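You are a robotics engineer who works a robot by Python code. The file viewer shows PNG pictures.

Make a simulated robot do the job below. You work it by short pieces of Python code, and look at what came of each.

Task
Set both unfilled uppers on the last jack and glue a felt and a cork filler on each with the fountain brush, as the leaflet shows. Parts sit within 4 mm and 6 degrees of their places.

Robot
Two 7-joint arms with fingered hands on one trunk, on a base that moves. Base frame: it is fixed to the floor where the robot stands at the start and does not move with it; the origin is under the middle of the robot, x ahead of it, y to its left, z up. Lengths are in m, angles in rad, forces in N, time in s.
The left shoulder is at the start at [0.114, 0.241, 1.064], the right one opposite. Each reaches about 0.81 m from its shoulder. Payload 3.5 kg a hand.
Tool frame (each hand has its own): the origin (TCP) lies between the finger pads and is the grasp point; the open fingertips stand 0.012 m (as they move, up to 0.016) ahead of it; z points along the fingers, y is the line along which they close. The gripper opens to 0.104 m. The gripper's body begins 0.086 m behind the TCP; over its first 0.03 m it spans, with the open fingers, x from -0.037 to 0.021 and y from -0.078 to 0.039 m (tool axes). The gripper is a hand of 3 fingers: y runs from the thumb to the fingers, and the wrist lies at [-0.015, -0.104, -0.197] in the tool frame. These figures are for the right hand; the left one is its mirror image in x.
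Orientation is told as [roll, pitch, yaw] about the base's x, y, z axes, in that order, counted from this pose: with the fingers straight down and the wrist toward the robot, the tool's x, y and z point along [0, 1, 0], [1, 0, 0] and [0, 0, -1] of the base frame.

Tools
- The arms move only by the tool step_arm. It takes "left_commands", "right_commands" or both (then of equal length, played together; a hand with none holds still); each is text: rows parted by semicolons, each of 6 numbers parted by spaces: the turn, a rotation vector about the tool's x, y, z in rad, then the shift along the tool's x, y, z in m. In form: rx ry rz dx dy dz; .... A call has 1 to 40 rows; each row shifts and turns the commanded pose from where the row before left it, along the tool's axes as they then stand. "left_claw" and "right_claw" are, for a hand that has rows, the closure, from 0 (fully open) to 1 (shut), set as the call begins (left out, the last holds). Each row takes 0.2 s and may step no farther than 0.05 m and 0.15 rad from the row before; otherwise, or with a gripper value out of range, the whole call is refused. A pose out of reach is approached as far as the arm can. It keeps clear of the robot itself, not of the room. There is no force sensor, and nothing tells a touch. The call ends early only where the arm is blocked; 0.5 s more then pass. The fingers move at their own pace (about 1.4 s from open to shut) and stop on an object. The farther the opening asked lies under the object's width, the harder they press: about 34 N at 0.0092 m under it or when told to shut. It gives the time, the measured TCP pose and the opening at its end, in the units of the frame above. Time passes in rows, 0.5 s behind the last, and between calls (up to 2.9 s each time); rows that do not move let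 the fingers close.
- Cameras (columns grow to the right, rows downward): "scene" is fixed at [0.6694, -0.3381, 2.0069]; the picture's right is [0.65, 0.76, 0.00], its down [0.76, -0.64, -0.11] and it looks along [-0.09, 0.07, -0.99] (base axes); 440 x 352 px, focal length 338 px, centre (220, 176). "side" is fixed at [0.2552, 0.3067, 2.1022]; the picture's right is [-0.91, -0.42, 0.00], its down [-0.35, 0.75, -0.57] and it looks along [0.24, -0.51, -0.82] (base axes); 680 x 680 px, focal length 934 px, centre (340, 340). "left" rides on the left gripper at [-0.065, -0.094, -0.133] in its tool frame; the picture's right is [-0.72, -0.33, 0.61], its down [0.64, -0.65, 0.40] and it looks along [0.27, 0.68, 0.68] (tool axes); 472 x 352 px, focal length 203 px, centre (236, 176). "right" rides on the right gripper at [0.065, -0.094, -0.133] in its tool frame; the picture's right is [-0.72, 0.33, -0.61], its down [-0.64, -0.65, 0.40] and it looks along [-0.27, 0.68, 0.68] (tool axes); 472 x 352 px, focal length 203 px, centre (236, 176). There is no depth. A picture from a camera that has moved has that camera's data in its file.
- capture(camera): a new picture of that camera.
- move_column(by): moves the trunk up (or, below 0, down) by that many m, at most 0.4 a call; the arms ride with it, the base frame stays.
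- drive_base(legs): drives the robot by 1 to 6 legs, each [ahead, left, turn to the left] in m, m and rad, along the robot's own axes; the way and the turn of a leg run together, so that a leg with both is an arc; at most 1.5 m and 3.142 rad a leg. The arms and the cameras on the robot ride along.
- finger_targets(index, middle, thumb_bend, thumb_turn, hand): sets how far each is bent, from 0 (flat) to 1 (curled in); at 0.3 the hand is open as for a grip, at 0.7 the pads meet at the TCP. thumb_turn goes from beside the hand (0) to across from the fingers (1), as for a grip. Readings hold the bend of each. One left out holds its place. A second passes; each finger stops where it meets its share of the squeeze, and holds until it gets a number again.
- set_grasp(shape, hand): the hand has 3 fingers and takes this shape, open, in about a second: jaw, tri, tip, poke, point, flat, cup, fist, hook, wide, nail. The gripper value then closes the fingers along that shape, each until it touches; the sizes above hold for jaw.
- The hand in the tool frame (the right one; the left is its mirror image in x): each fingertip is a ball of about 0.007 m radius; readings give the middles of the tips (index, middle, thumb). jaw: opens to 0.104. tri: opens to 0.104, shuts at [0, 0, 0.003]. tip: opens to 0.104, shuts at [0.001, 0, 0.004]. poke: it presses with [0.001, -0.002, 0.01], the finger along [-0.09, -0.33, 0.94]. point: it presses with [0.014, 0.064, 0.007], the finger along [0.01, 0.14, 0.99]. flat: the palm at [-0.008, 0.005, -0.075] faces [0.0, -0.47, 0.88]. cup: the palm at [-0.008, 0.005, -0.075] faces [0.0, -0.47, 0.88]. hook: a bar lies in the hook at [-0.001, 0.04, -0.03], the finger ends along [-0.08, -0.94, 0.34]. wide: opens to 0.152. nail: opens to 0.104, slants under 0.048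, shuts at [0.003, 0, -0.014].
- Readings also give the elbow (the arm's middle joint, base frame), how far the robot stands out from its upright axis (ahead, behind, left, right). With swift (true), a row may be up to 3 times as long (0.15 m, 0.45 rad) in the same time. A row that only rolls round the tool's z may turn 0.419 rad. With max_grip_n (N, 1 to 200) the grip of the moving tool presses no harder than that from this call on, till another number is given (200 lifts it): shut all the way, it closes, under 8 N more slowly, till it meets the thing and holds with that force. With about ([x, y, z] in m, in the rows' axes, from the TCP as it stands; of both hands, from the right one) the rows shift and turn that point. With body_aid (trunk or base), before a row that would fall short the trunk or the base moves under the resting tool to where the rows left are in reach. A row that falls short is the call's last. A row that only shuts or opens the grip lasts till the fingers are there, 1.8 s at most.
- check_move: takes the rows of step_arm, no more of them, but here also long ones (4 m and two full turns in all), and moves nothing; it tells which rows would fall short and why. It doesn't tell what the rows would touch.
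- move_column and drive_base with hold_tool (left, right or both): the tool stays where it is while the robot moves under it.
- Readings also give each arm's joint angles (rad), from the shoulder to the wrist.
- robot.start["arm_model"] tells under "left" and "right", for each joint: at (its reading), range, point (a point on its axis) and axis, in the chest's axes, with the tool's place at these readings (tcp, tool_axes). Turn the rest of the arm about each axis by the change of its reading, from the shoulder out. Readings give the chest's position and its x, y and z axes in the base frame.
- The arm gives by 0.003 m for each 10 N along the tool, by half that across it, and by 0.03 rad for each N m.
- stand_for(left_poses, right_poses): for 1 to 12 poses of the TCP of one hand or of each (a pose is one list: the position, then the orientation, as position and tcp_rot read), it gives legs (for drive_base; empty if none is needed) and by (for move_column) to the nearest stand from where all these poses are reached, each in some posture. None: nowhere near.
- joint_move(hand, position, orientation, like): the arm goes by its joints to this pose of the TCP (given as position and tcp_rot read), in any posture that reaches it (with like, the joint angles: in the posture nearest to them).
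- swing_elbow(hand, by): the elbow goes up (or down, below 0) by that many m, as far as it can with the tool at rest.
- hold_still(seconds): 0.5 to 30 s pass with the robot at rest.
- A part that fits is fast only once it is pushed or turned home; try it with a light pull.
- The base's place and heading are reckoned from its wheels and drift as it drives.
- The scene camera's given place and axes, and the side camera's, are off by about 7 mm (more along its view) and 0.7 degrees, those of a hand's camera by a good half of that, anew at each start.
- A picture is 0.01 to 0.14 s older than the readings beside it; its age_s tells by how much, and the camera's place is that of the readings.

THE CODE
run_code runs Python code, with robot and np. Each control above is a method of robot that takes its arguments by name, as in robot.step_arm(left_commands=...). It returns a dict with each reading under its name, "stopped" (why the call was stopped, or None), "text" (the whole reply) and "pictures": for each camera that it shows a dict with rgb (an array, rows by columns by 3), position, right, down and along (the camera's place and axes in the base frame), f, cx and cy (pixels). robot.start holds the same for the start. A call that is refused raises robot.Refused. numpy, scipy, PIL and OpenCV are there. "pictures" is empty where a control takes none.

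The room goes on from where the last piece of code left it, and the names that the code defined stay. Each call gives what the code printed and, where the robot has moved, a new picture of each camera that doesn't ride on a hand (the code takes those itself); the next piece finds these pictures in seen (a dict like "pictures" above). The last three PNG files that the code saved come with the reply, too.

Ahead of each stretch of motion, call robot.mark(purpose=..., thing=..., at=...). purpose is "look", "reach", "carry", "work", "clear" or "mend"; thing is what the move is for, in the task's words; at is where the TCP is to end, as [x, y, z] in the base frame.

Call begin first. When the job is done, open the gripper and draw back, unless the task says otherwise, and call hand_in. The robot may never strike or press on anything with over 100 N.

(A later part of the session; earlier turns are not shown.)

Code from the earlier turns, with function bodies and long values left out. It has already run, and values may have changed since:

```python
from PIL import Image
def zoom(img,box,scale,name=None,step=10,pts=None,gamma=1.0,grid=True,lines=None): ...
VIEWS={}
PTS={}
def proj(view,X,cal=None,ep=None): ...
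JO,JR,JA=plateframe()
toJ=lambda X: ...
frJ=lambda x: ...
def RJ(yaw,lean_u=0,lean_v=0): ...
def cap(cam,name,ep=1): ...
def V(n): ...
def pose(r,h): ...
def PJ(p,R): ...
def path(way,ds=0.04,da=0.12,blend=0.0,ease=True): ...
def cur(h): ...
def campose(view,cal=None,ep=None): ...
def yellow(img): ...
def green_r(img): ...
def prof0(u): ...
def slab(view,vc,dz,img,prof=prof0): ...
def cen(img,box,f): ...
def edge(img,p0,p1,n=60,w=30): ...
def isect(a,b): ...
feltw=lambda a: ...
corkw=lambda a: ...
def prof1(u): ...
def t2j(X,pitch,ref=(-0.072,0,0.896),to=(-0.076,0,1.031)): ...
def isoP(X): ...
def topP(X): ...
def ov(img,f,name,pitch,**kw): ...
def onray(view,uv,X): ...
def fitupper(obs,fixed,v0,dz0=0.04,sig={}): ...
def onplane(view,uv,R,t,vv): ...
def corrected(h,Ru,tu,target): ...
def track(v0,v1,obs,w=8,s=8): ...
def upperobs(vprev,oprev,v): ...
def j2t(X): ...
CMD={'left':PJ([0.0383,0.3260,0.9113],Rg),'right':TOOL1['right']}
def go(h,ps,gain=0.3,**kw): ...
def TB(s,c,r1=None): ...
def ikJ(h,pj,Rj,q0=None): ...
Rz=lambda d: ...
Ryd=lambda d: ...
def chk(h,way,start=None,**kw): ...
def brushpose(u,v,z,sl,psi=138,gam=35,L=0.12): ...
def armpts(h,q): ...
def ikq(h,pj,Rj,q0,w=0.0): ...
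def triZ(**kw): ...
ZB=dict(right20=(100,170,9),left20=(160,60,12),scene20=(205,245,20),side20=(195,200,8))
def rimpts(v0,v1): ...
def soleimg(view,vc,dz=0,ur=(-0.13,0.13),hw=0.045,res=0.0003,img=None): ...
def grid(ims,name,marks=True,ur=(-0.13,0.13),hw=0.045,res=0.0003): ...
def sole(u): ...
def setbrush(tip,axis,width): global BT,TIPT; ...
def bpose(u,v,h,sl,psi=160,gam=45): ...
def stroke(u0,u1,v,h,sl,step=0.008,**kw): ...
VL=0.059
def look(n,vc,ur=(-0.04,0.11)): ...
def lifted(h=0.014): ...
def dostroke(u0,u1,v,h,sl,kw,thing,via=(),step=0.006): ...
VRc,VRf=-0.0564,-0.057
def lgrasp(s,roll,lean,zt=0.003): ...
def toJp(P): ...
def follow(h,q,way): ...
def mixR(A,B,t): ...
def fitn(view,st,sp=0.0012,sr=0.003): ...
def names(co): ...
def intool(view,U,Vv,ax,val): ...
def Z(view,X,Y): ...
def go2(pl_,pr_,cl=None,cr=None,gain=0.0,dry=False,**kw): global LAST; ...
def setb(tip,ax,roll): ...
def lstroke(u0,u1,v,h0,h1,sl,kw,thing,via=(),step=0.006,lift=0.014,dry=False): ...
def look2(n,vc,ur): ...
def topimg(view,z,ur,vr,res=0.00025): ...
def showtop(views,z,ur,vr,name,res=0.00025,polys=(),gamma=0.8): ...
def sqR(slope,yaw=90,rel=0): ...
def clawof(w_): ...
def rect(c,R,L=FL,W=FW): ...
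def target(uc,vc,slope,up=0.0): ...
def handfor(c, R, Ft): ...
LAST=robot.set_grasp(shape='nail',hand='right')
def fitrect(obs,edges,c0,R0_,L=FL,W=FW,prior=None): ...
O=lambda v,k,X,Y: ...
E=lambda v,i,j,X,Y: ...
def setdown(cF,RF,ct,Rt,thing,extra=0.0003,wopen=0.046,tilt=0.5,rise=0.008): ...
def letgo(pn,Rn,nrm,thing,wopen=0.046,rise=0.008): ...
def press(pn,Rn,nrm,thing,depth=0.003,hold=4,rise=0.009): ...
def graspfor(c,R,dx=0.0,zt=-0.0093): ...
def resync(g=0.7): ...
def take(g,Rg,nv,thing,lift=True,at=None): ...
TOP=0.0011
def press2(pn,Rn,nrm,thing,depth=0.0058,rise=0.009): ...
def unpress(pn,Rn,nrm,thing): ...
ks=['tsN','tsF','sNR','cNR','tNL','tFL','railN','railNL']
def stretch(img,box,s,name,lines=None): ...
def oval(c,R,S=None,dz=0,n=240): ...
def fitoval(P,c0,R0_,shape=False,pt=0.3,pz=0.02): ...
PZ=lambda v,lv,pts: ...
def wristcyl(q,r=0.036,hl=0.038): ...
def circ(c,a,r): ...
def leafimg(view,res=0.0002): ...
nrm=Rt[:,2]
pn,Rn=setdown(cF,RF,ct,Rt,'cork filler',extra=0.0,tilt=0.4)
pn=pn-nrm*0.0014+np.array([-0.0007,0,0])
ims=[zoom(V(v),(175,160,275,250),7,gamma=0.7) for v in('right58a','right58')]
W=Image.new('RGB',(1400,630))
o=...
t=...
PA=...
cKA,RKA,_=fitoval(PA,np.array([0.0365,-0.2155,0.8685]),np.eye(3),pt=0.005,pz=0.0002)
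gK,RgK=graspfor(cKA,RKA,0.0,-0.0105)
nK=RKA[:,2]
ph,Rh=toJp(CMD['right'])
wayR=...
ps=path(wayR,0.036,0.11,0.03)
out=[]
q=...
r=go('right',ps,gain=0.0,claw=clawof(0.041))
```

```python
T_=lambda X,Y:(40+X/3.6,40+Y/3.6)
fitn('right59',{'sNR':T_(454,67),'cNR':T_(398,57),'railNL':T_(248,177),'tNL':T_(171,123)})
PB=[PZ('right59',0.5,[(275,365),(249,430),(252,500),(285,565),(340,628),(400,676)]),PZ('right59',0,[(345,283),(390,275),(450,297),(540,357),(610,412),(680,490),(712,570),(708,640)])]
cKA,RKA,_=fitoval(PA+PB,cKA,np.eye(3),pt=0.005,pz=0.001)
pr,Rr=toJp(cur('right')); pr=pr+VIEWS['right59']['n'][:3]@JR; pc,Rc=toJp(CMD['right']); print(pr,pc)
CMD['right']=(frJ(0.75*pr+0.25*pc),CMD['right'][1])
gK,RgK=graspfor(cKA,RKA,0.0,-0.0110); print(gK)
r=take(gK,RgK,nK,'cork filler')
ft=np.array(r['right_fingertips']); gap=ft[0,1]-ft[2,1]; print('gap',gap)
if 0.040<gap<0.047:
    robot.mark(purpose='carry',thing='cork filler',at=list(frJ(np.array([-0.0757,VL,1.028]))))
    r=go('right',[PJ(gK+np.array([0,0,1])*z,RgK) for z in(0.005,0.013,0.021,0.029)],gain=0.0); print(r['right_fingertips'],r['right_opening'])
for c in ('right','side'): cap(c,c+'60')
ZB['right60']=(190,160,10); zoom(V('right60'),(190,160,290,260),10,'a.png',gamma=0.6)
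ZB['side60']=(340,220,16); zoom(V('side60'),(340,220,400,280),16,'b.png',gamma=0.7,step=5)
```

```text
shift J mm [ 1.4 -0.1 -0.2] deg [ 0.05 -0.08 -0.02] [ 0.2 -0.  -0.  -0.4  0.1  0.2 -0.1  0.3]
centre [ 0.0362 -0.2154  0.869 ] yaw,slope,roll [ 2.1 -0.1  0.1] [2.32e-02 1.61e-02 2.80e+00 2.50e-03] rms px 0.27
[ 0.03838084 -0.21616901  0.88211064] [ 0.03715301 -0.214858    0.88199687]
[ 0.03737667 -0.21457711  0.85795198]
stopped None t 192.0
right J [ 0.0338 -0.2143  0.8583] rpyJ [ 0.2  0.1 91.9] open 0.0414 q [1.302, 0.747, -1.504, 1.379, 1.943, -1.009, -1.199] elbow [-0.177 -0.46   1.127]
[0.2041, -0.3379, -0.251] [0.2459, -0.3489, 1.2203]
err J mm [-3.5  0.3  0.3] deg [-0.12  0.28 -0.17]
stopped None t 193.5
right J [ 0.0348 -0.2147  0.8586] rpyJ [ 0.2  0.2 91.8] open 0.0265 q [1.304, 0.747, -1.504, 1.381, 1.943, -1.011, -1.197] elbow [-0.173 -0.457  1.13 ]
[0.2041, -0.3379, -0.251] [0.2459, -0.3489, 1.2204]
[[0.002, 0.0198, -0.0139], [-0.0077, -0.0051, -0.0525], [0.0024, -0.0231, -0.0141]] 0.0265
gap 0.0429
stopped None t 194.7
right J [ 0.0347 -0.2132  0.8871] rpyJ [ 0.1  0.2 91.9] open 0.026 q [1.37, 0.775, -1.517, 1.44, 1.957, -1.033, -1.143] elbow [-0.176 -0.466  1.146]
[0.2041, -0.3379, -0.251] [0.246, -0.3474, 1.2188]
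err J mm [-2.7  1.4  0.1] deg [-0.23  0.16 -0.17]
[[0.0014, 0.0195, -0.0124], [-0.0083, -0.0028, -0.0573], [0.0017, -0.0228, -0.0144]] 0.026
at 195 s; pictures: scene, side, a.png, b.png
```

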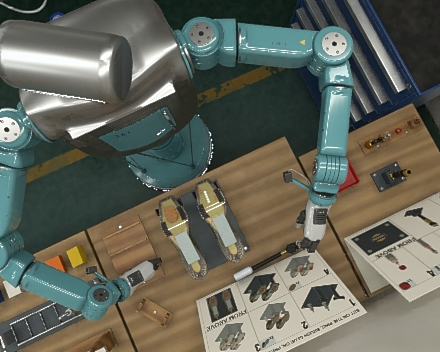

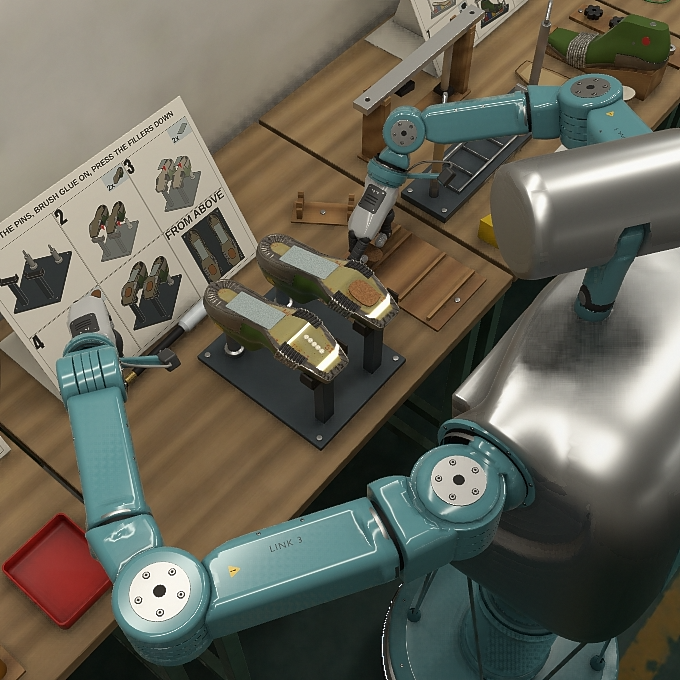

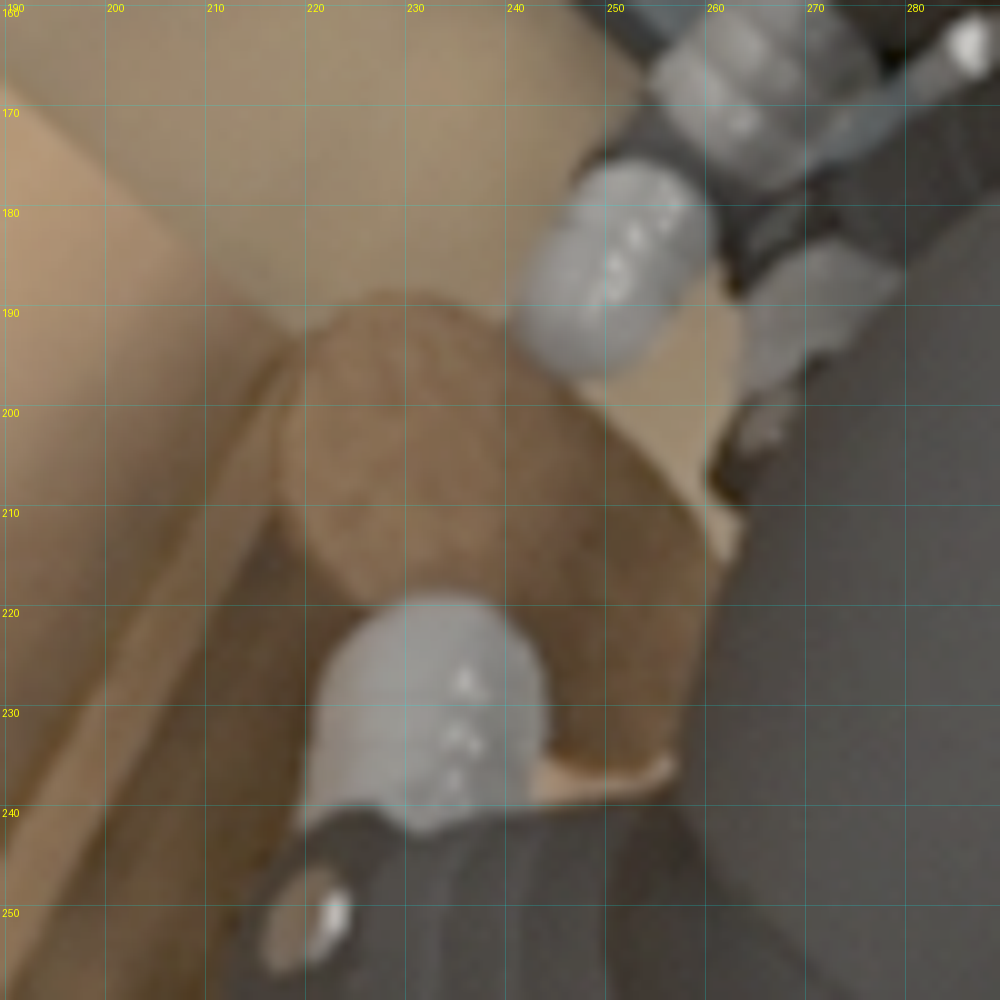

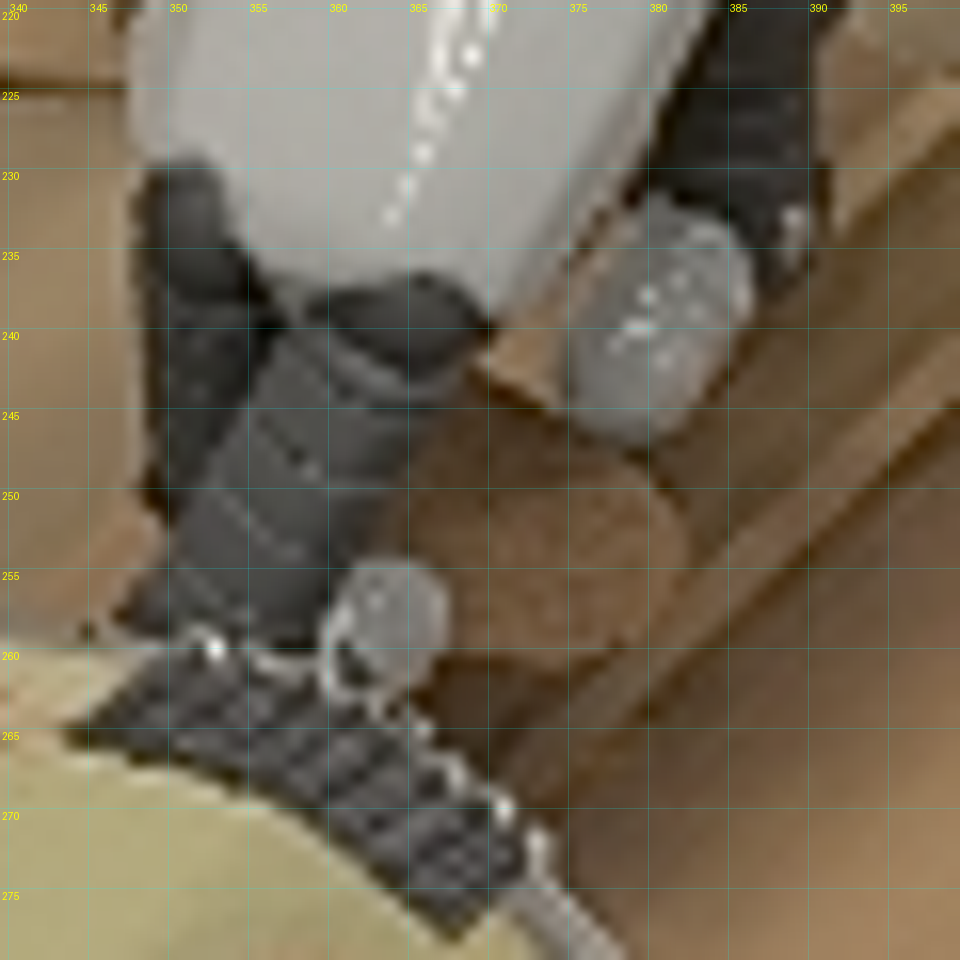

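```python
resync(0.6)
FtK=(np.array([-0.0015,-0.001,-0.0075]),RJ(90,0,0).T@Ryd(-2))
ph,Rh=handfor(*target(-0.0757,VL,-11,TOP+0.018),FtK); print(ph,Rh[:,2])
pc,Rc=toJp(CMD['right'])
wayR=[CMD['right'],PJ(pc+[0,0,0.05],Rc),PJ(np.array([0.015,-0.195,1.05]),mixR(Rc,Rh,0.3)),PJ(np.array([-0.025,-0.10,1.088]),mixR(Rc,Rh,0.7)),PJ(ph+[0.0,-0.02,0.028],Rh),PJ(ph,Rh)]
ps=path(wayR,0.033,0.11,0.03); print(np.array([toJ(p) for p,R in ps]).round(3))
r=go('right',ps,gain=0.0); print(r['right_fingertips'],r['right_opening'])
for c in ('right','side','scene'): cap(c,c+'61')
ZB['right61']=(160,150,8); zoom(V('right61'),(160,150,290,275),8,'a.png',gamma=0.7,pts=[proj('right61',PTS[k])-0.5 for k in PTS if k.startswith('jL')])
ZB['side61']=(283,300,14); zoom(V('side61'),(283,300,353,370),14,'b.png',gamma=0.8,step=5)
```

```text
[-0.07965273  0.06        1.04485412] [ 0.15643447  0.         -0.98768834]
[[ 0.036 -0.214  0.903]
 [ 0.035 -0.213  0.936]
 [ 0.03  -0.209  0.968]
 [ 0.024 -0.203  0.999]
 [ 0.019 -0.198  1.031]
 [ 0.009 -0.181  1.055]
 [-0.003 -0.153  1.067]
 [-0.014 -0.125  1.078]
 [-0.026 -0.096  1.086]
 [-0.038 -0.066  1.084]
 [-0.05  -0.036  1.081]
 [-0.062 -0.006  1.078]
 [-0.073  0.024  1.074]
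 [-0.08   0.05   1.058]
 [-0.08   0.06   1.045]]
stopped None t 198.1
right J [-0.0799  0.0593  1.0471] rpyJ [-8.7 -0.2 89.9] open 0.0261 q [1.806, 0.255, -1.604, 1.901, 1.463, -0.897, 0.105] elbow [-0.105 -0.323  1.251]
[0.2041, -0.3379, -0.251] [0.2464, -0.3486, 1.2192]
err J mm [-0.3 -0.7  2.2] deg [ 0.23  0.35 -0.11]
[[0.0014, 0.0195, -0.0124], [-0.0083, -0.0028, -0.0573], [0.0017, -0.0228, -0.0144]] 0.0261
at 198 s; pictures: scene, side, a.png, b.png
```

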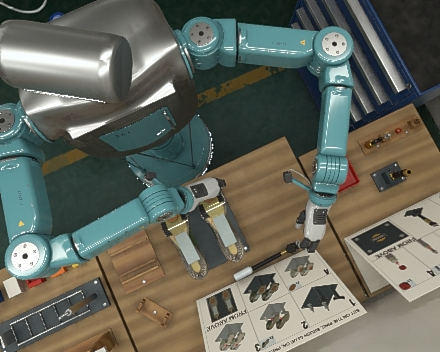

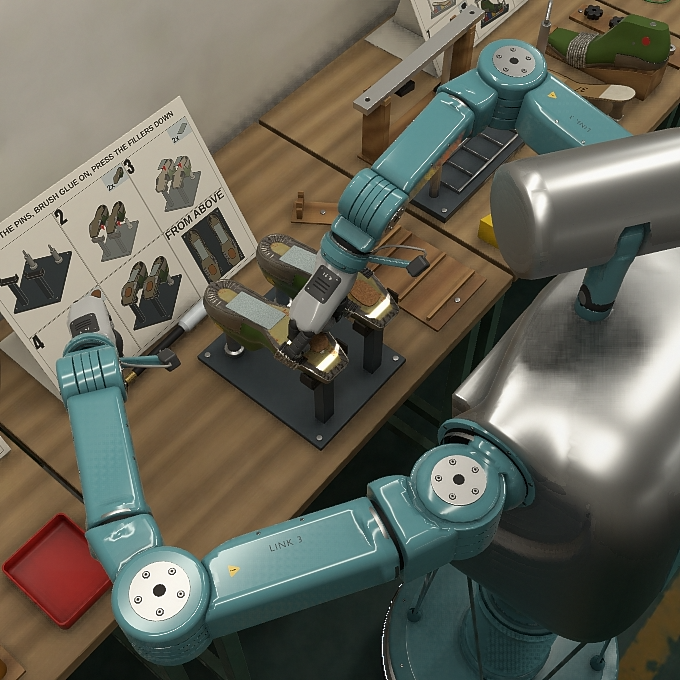

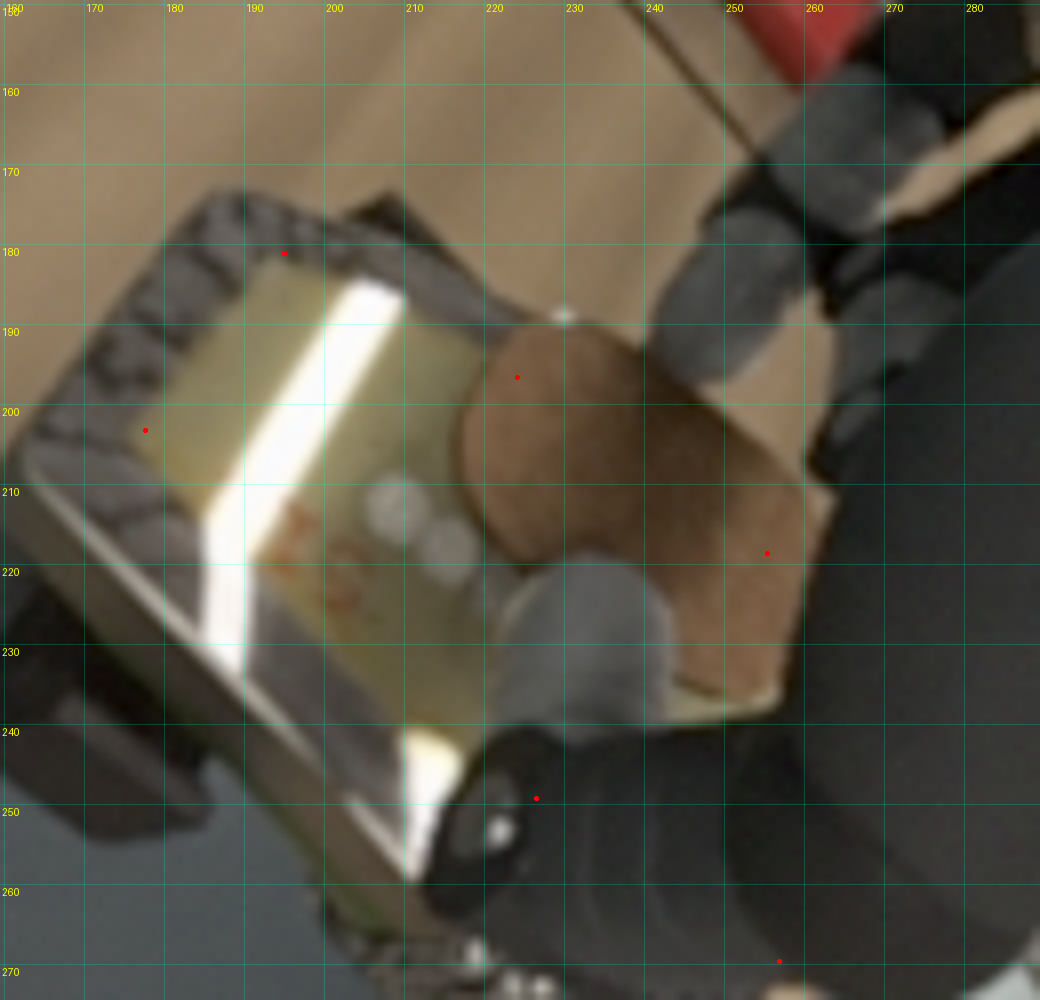

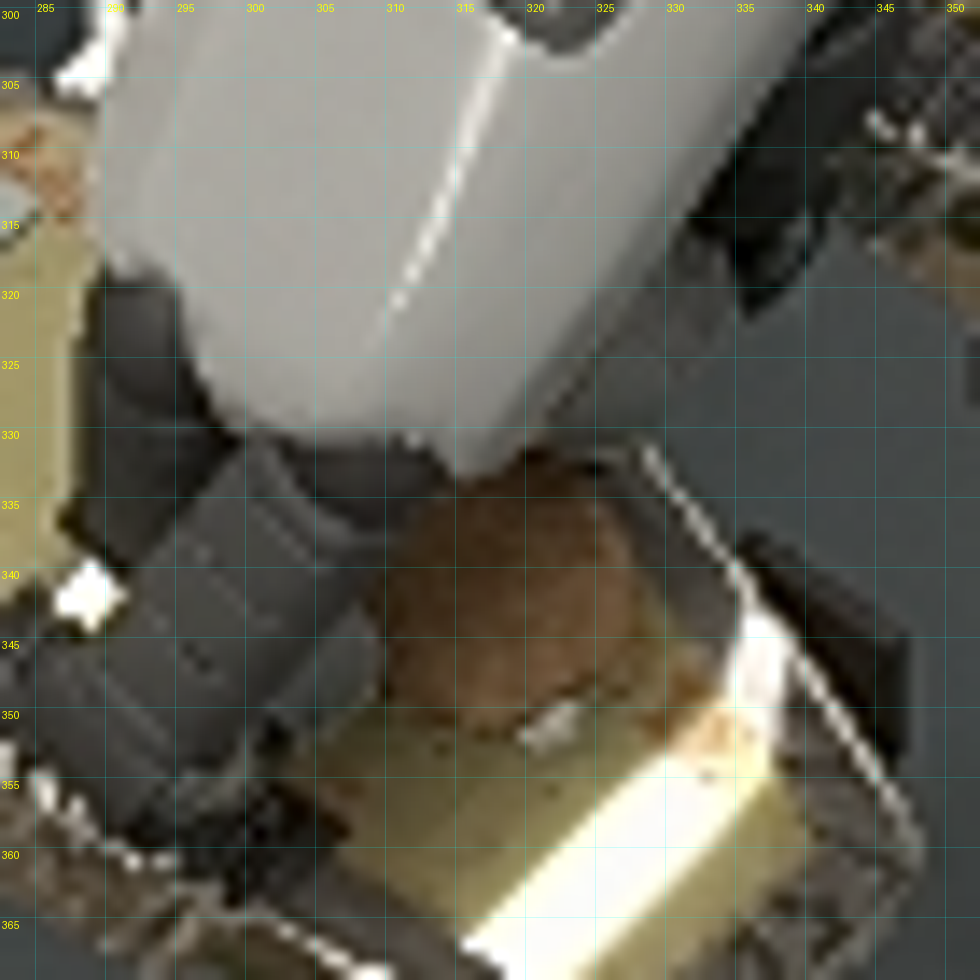

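```python
fitn('right61',{'jLtL':Z('right61',268,254),'jLtR':Z('right61',132,432)})
P=[PZ('right61',0.5,[(480,380),(460,425),(459,475),(478,525),(515,565),(690,686)]),PZ('right61',0,[(520,328),(565,316),(620,334),(690,385),(750,432),(800,482),(755,700)]),
   PZ('side61',0.5,[(388,690),(430,722),(480,733),(530,718),(580,686)]),PZ('side61',0,[(625,640),(637,590),(618,525),(580,472),(540,448)])]
pr,Rr=toJp(cur('right')); pr=pr+VIEWS['right61']['n'][:3]@JR
cF,RF,_=fitoval(P,pr+Rr@[-0.001,-0.001,-0.0075],Ryd(-11),pt=0.1,pz=0.003)
print('in tool',((cF-pr)@Rr).round(4))
ct,Rt=target(-0.0757,VL,-11,0.002); print('cork - target',((cF-ct)@Rt).round(4))
zoom(V('right61'),(205,180,270,242),15,'a.png',gamma=0.6,step=5,lines=[proj('right61',frJ(oval(cF,RF)))-0.5])
zoom(V('side61'),(298,322,338,357),22,'b.png',gamma=0.6,step=5,lines=[proj('side61',frJ(oval(cF,RF)))-0.5])
o={k:proj('side17',PTS[k]) for k in PTS if k.startswith('j')}
t=track('side17','side59',o,w=5,s=4); print({k:(t[k]-o[k]).round(1).tolist() for k in o})
```

```text
shift J mm [0.8 0.6 0.8] deg [ 0.07 -0.06 -0.03] [ 0.4  0.  -0.2 -0. ]
centre [-0.0794  0.0592  1.0564] yaw,slope,roll [ -1.4 -14.2   1.4] [2.32e-02 1.61e-02 2.80e+00 2.50e-03] rms px 0.39
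in tool [-0.001  -0.0007 -0.0085]
cork - target [0.0007 0.0002 0.021 ]
{'jLh': [0.0, 0.2], 'jLpLh': [0.0, 0.2], 'jLpLt': [0.0, 0.0], 'jLpRh': [0.0, 0.0], 'jLpRt': [0.0, 0.0], 'jLtL': [0.0, 0.0], 'jLtR': [0.0, 0.0], 'jRh': [0.0, 0.6], 'jRpLh': [0.4, 0.0], 'jRpLt': [0.2, 0.0], 'jRpRh': [0.2, 0.0], 'jRpRt': [0.2, -0.2], 'jRtL': [0.8, -0.2], 'jRtR': [0.4, -0.4]}
at 198 s; pictures: a.png, b.png
```

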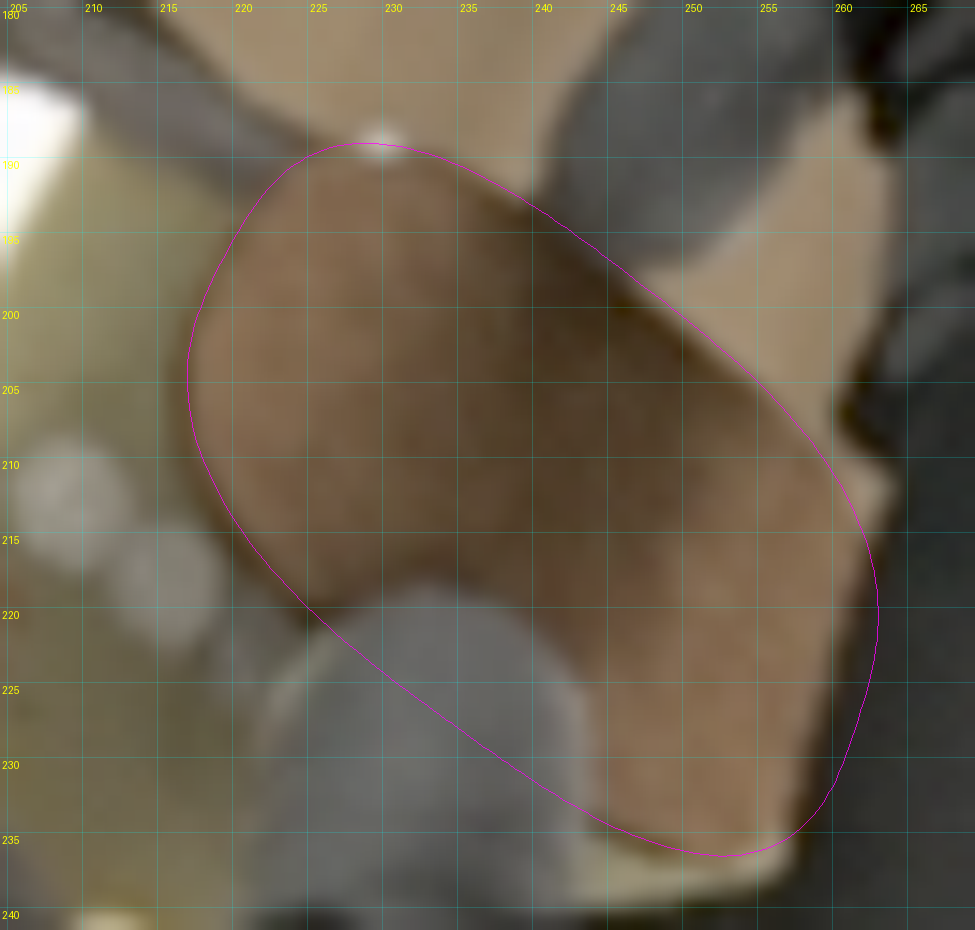

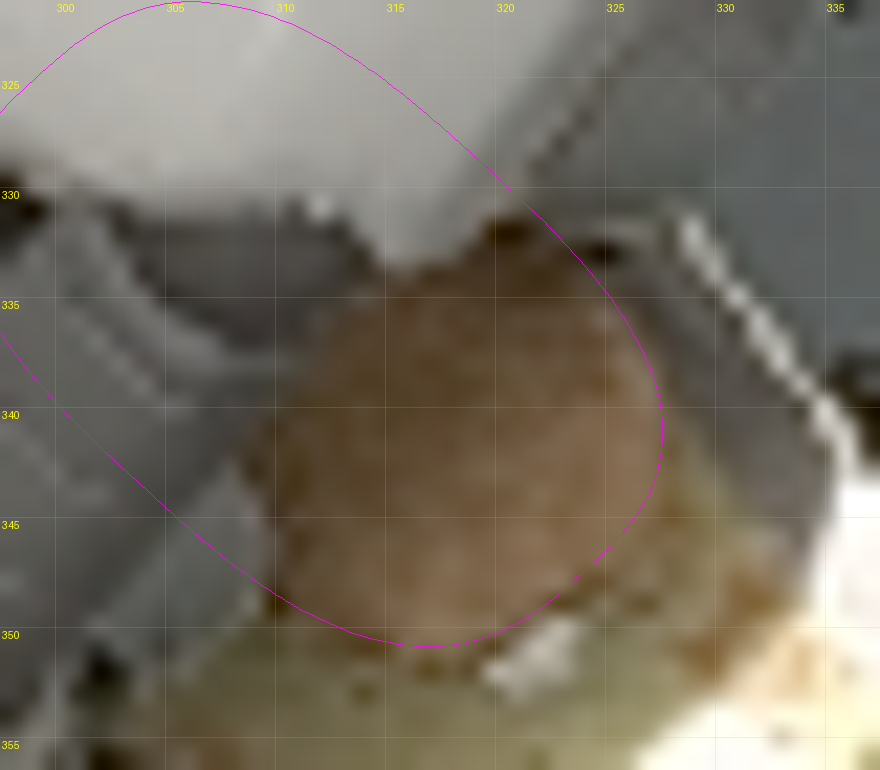

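```python
Rt=Rz(0.3)@Rt; nrm=Rt[:,2]
pn,Rn=setdown(cF,RF,ct,Rt,'cork filler',extra=0.0,tilt=0.4)
for c in ('right','side'): cap(c,c+'62')
ZB['right62']=(160,150,8); zoom(V('right62'),(160,150,290,275),8,'a.png',gamma=0.7,pts=[proj('right62',PTS[k])-0.5 for k in PTS if k.startswith('jL')])
grid([soleimg(v+'62',VL,dz=0.002,res=0.00015,ur=(-0.135,-0.015),hw=0.04) for v in('side','right')],'b.png',res=0.00015,ur=(-0.135,-0.015),hw=0.04)
```

```text
stopped None t 199.1
right J [-0.0774  0.06    1.025 ] rpyJ [-7.8  0.7 91.6] open 0.0261 q [1.761, 0.246, -1.627, 1.868, 1.47, -0.883, 0.038] elbow [-0.102 -0.324  1.236]
[0.2041, -0.3379, -0.251] [0.2463, -0.3486, 1.2192]
err J mm [-0.8  0.3  0.9] deg [ 0.02 -0.07  0.01]
[[0.0014, 0.0195, -0.0124], [-0.0083, -0.0028, -0.0573], [0.0017, -0.0228, -0.0144]]
at 199 s; pictures: scene, side, a.png, b.png
```

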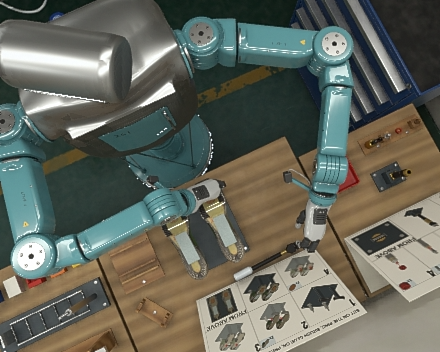

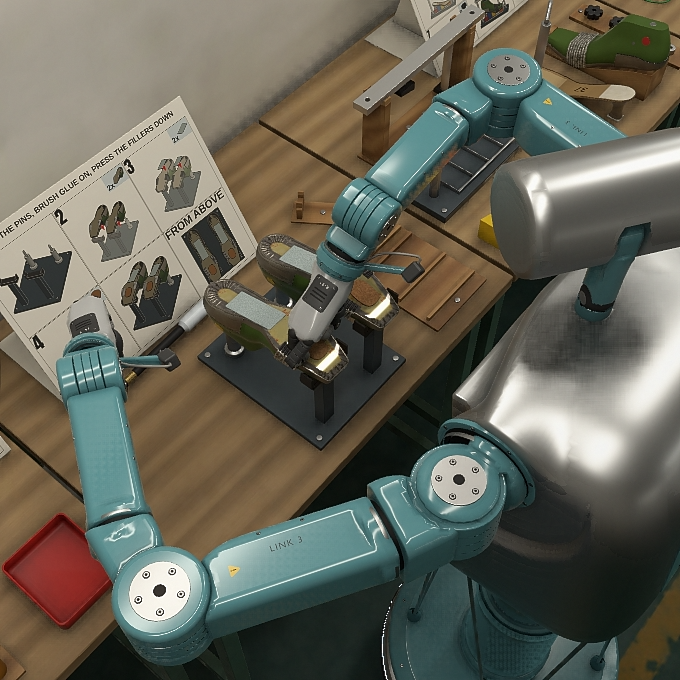

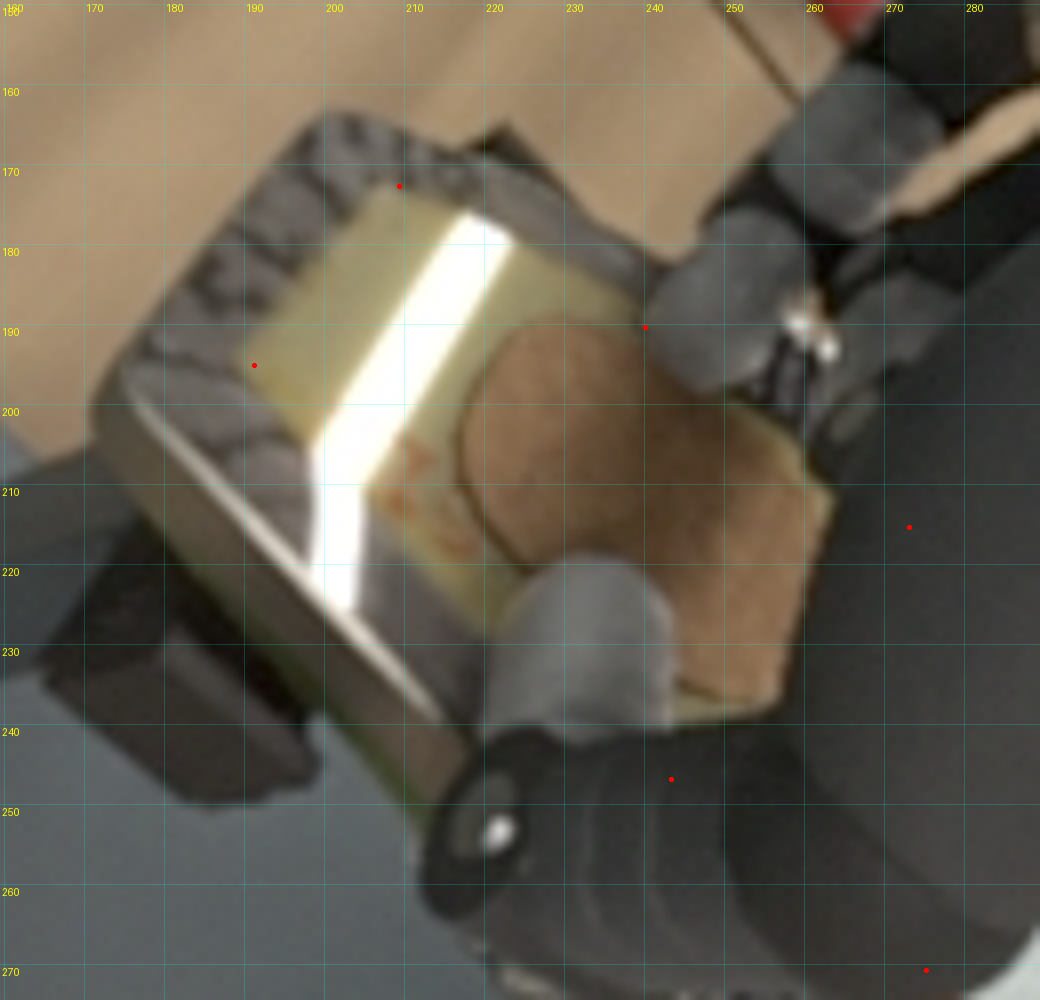

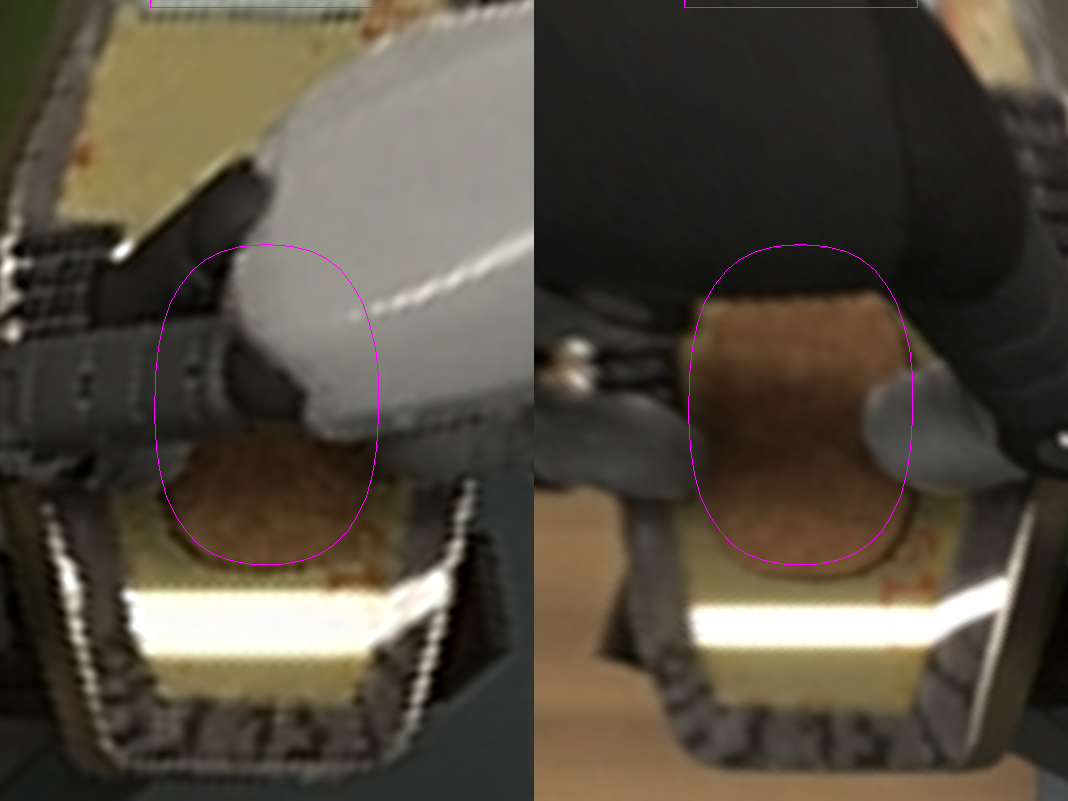

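```python
p1=pn+Rt[:,0]*0.0012; pn=p1-nrm*0.0008
robot.mark(purpose='carry',thing='cork filler',at=list(frJ(pn)))
go('right',[PJ(p1,Rn),PJ(pn,Rn)],gain=0.0)
letgo(pn,Rn,nrm,'cork filler',wopen=0.042,rise=0.010)
for c in ('right','side'): cap(c,c+'63')
grid([soleimg(v+'63',VL,dz=0.002,res=0.00015,ur=(-0.135,-0.015),hw=0.04) for v in('side','right')],'a.png',res=0.00015,ur=(-0.135,-0.015),hw=0.04)
ZB['right63']=(160,150,8); zoom(V('right63'),(160,150,290,275),8,'b.png',gamma=0.7,pts=[proj('right63',PTS[k])-0.5 for k in PTS if k.startswith('jL')])
```

```text
stopped None t 199.7
right J [-0.0768  0.0598  1.0248] rpyJ [-7.8  0.6 91.6] open 0.026 q [1.759, 0.244, -1.625, 1.862, 1.473, -0.883, 0.031] elbow [-0.102 -0.32   1.237]
[0.2041, -0.3379, -0.251] [0.2462, -0.3485, 1.2192]
err J mm [-1.5  0.1  1.2] deg [ 0.14 -0.07  0.01]
stopped None t 201.6
right J [-0.0775  0.0604  1.0343] rpyJ [-7.8  0.7 91.6] open 0.0423 q [1.775, 0.248, -1.609, 1.868, 1.492, -0.899, 0.033] elbow [-0.1   -0.322  1.24 ]
[0.2041, -0.3379, -0.251] [0.2464, -0.3485, 1.2191]
err J mm [-0.4  0.8  0.9] deg [ 0.02 -0.07  0.01]
[[0.002, 0.0271, -0.0134], [-0.0071, -0.0032, -0.0486], [0.0008, -0.028, -0.0145]]
at 202 s; pictures: scene, side, a.png, b.png
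```

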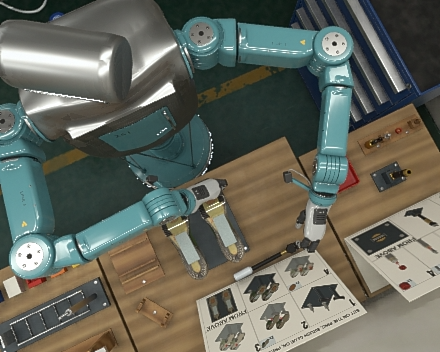

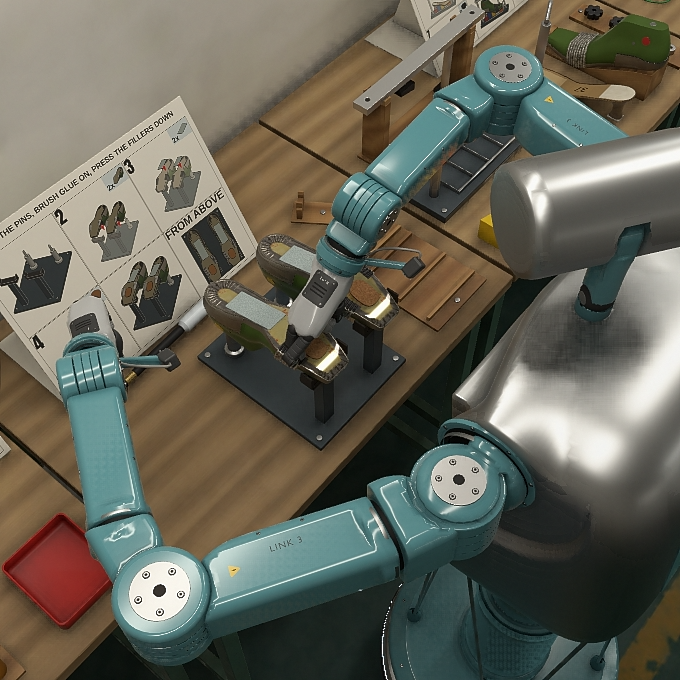

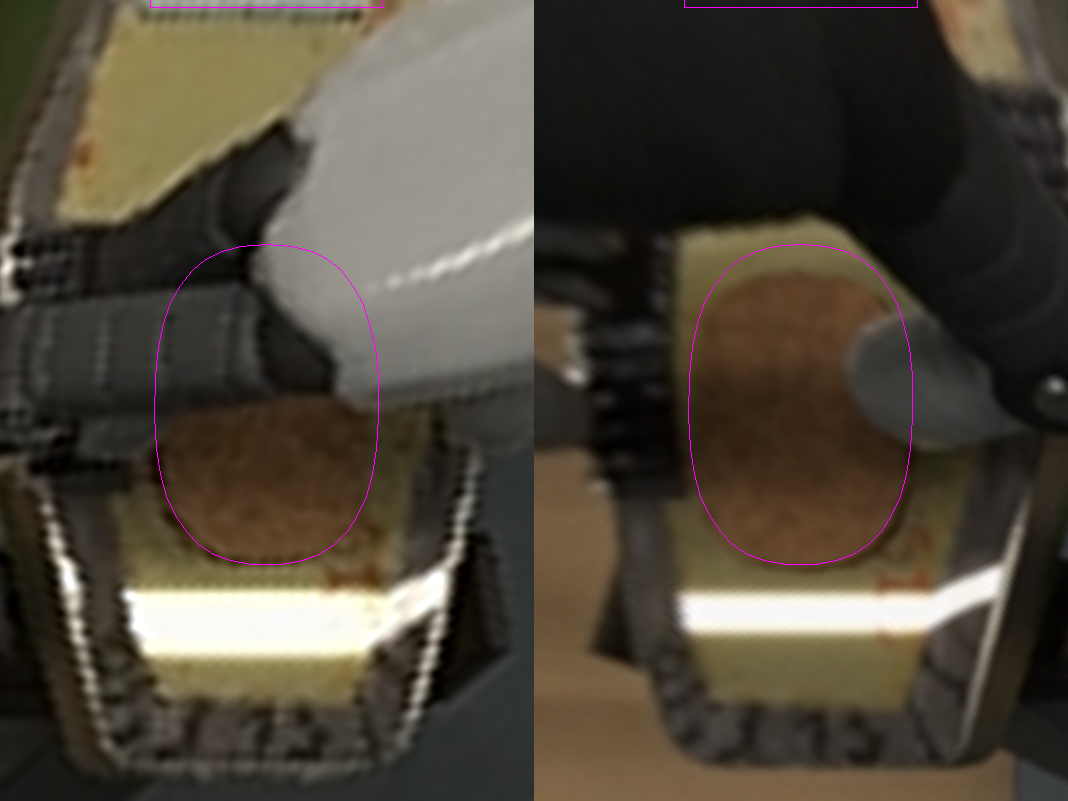

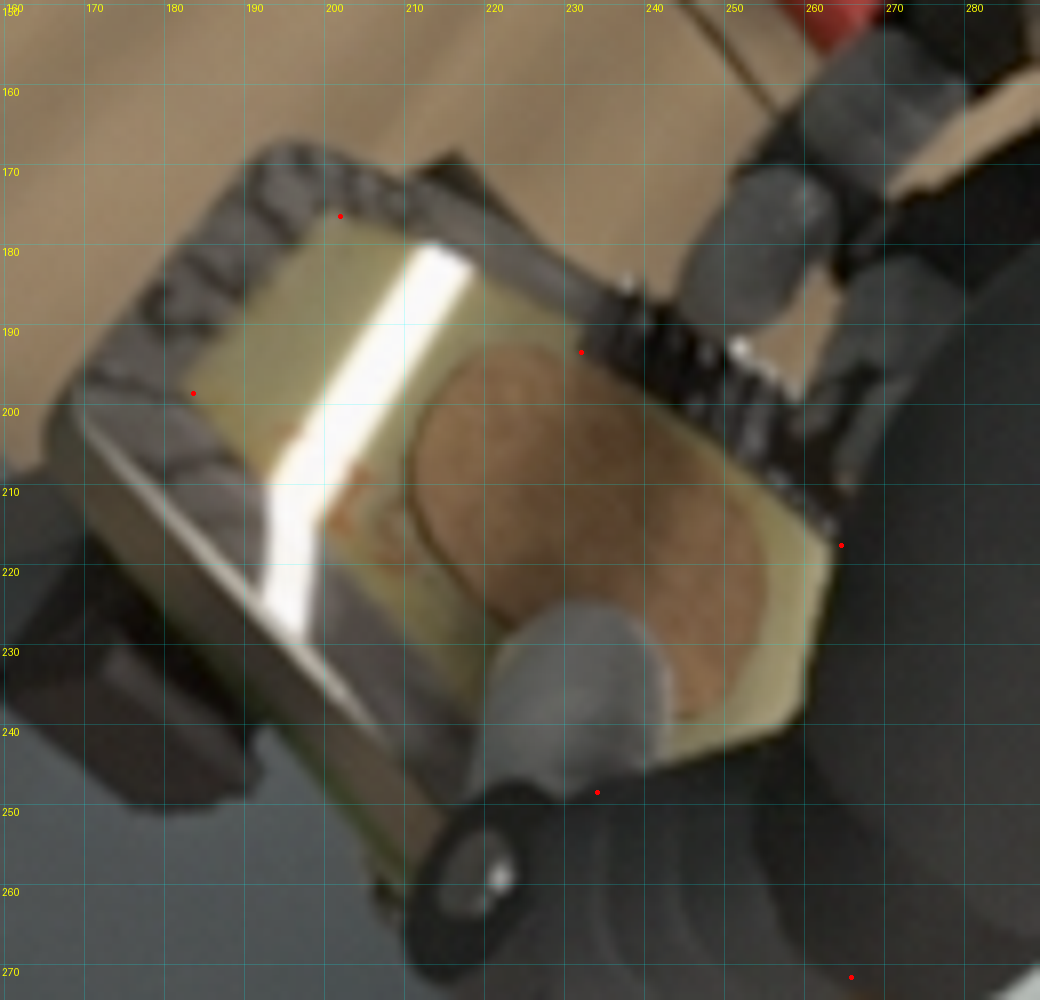

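```python
def edges1d(p,lo,hi):
    # half-level crossing between index lo and hi
    a,b=p[lo:lo+6].mean(),p[hi-6:hi].mean(); s=(p[lo:hi]-b)/(a-b); return lo+np.clip(s,0,1).sum()-0.5
for v in ['side44','side51','side59','side0','left33','right32','right31']:
    try:
        a=leafimg(v); lum=a.mean(2); r_,g_,b_=a[...,0],a[...,1],a[...,2]
        col=lum[:,375:395].mean(1); top=edges1d(col,178,212); bot=edges1d(col,688,722)
        row=lum[300:360].mean(0); le=edges1d(row,160,195); ri=edges1d(row,580,615)
        sc=0.2585/(bot-top); mid=(top+bot)/2; ck=(r_-g_)/(r_+g_+1); out=[]
        for cx in(270,501):
            p=ck[:,cx-12:cx+12].mean(1); e0=edges1d(p,535,578); e1=edges1d(p,622,665)
            f=((b_-0.8*r_)/(g_+1))[:,cx-15:cx+15].mean(1); f0=edges1d(f,283,322); f1=edges1d(f,462,500)
            out+=[round((mid-(e0+e1)/2)*sc*1000,1),round((e1-e0)*sc*1000,1),round((mid-(f0+f1)/2)*sc*1000,1)]
        print(v,round(bot-top,1),round(ri-le,1),'cork u, len, felt u:',out)
    except Exception as e: print(v,e)
print([toJ(PTS[k]).round(4) for k in('cFL','cFR','cNL','cNR')])
fitn('right63',{'jLtL':Z('right63',324,216),'jLtR':Z('right63',180,392),'jLpLt':Z('right63',575,348)})
P=[PZ('right63',0.5,[(430,400),(412,450),(412,500),(432,552),(470,600),(495,622)]),PZ('right63',0,[(470,356),(520,345),(570,363),(640,412),(705,470),(752,530),(767,590),(752,660),(720,705)])]
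ZB['side63']=(298,330,22); zoom(V('side63'),(298,330,338,365),22,'a.png',gamma=0.6,step=5)
cF,RF,_=fitoval(P,ct,Rt,pt=0.01,pz=0.0003); print(((cF-ct)@Rt).round(4))
```

```text
side44 520.2 421.0 cork u, len, felt u: [np.float64(-75.8), np.float64(44.6), np.float64(27.5), np.float64(-76.4), np.float64(43.9), np.float64(26.8)]
side51 520.2 421.0 cork u, len, felt u: [np.float64(-76.1), np.float64(45.1), np.float64(27.4), np.float64(-77.0), np.float64(44.4), np.float64(27.0)]
side59 520.2 421.0 cork u, len, felt u: [np.float64(-76.2), np.float64(43.4), np.float64(27.4), np.float64(-76.8), np.float64(44.4), np.float64(26.8)]
side0 523.3 422.5 cork u, len, felt u: [np.float64(-73.5), np.float64(44.2), np.float64(29.1), np.float64(-74.2), np.float64(44.8), np.float64(28.2)]
left33 509.9 420.7 cork u, len, felt u: [np.float64(-78.1), np.float64(44.3), np.float64(27.1), np.float64(-80.9), np.float64(48.1), np.float64(26.4)]
right32 509.8 413.6 cork u, len, felt u: [np.float64(-76.5), np.float64(44.9), np.float64(29.1), np.float64(-76.7), np.float64(45.0), np.float64(29.0)]
right31 513.7 416.4 cork u, len, felt u: [np.float64(-75.6), np.float64(42.8), np.float64(28.8), np.float64(-77.2), np.float64(43.2), np.float64(27.9)]
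[array([0.1293, 0.1047, 0.8587]), array([ 0.1299, -0.1033,  0.8586]), array([-0.1296,  0.1041,  0.8586]), array([-0.1289, -0.1042,  0.8586])]
shift J mm [0.9 0.6 0.3] deg [ 0.04 -0.03 -0.06] [ 0.6 -0.2 -0.  -0.  -0.5  0.3]
centre [-0.0771  0.0592  1.0356] yaw,slope,roll [  0.6 -10.6  -0. ] [2.32e-02 1.61e-02 2.80e+00 2.50e-03] rms px 0.22
[-0.0011  0.0002  0.0001]
at 202 s; pictures: a.png
```

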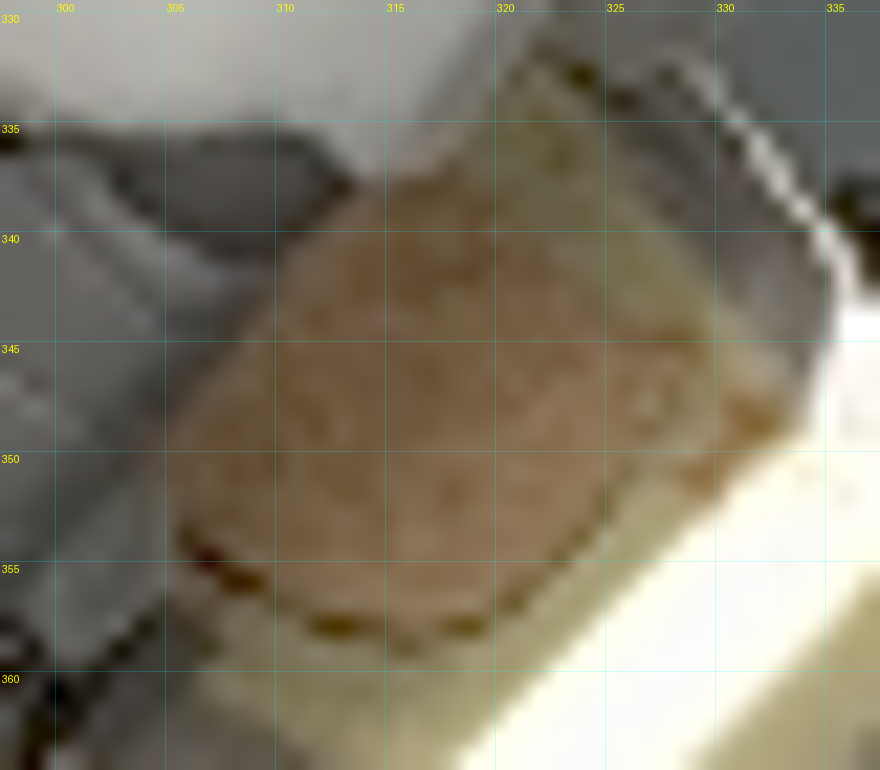

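```python
press2(pn+Rt[:,0]*0.0005,Rn,nrm,'cork filler',depth=0.0035,rise=0.010)
pc,Rc=toJp(CMD['right'])
pRest=np.array([-0.10,-0.25,1.12]); RRest=RJ(62,10,0)
robot.mark(purpose='clear',thing='cork filler',at=list(frJ(pRest)))
go('right',[PJ(pn+nrm*z,Rn) for z in(0.002,0.011)],gain=0.0)
ps=path([CMD['right'],PJ(pn+nrm*0.055+[0,-0.015,0],Rn),PJ(np.array([-0.092,-0.08,1.115]),mixR(Rn,RRest,0.4)),PJ(pRest,RRest)],0.04,0.11,0.03)
r=go('right',ps,gain=0.0,claw=0.45)
for c in ('right','side','scene','left'): cap(c,c+'64')
ims=[np.hstack([np.asarray(grid([soleimg(v+'64',vc,dz=0.001,res=0.0003,ur=(-0.14,0.14),hw=0.045)],'x.png',res=0.0003,ur=(-0.14,0.14),hw=0.045) or Image.open('x.png'))[...,:3] for vc in(VL,VRf)]) for v in('side','scene')]
Image.fromarray(np.hstack(ims)).save('a.png')
zoom(V('left64'),(270,130,420,310),6,'b.png',gamma=0.7)
```

```text
stopped None t 205.6
right J [-0.076   0.0609  1.0269] rpyJ [-7.8  0.2 91.5] open 0.0001 q [1.754, 0.25, -1.616, 1.859, 1.473, -0.885, 0.023] elbow [-0.103 -0.323  1.241]
[0.2041, -0.3379, -0.251] [0.2447, -0.3492, 1.2208]
err J mm [-1.9  1.3  6.7] deg [ 0.54 -0.11 -0.04]
[[0.0046, 0.0036, -0.0146], [-0.0082, -0.0024, -0.0583], [0.0031, -0.0067, -0.0164]]
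short along normal, mm 6.9
stopped None t 206.4
right J [-0.0794  0.0604  1.0362] rpyJ [-7.8  0.6 91.6] open 0.0001 q [1.77, 0.246, -1.604, 1.868, 1.489, -0.906, 0.033] elbow [-0.099 -0.32   1.241]
[0.2041, -0.3379, -0.251] [0.2459, -0.3497, 1.2192]
err J mm [-2.   0.7  1.8] deg [ 0.08 -0.07  0.01]
stopped None t 208.9
right J [-0.1032 -0.2481  1.121 ] rpyJ [-8.8 -4.9 62.3] open 0.0573 q [1.892, 1.417, -1.401, 2.433, 1.761, -1.049, -0.059] elbow [-0.329 -0.572  1.242]
[0.2041, -0.3378, -0.251] [0.2455, -0.3493, 1.2235]
err J mm [-3.2  1.9  1. ] deg [ 0.23 -0.09 -0.09]
at 209 s; pictures: scene, side, x.png, a.png, b.png
```

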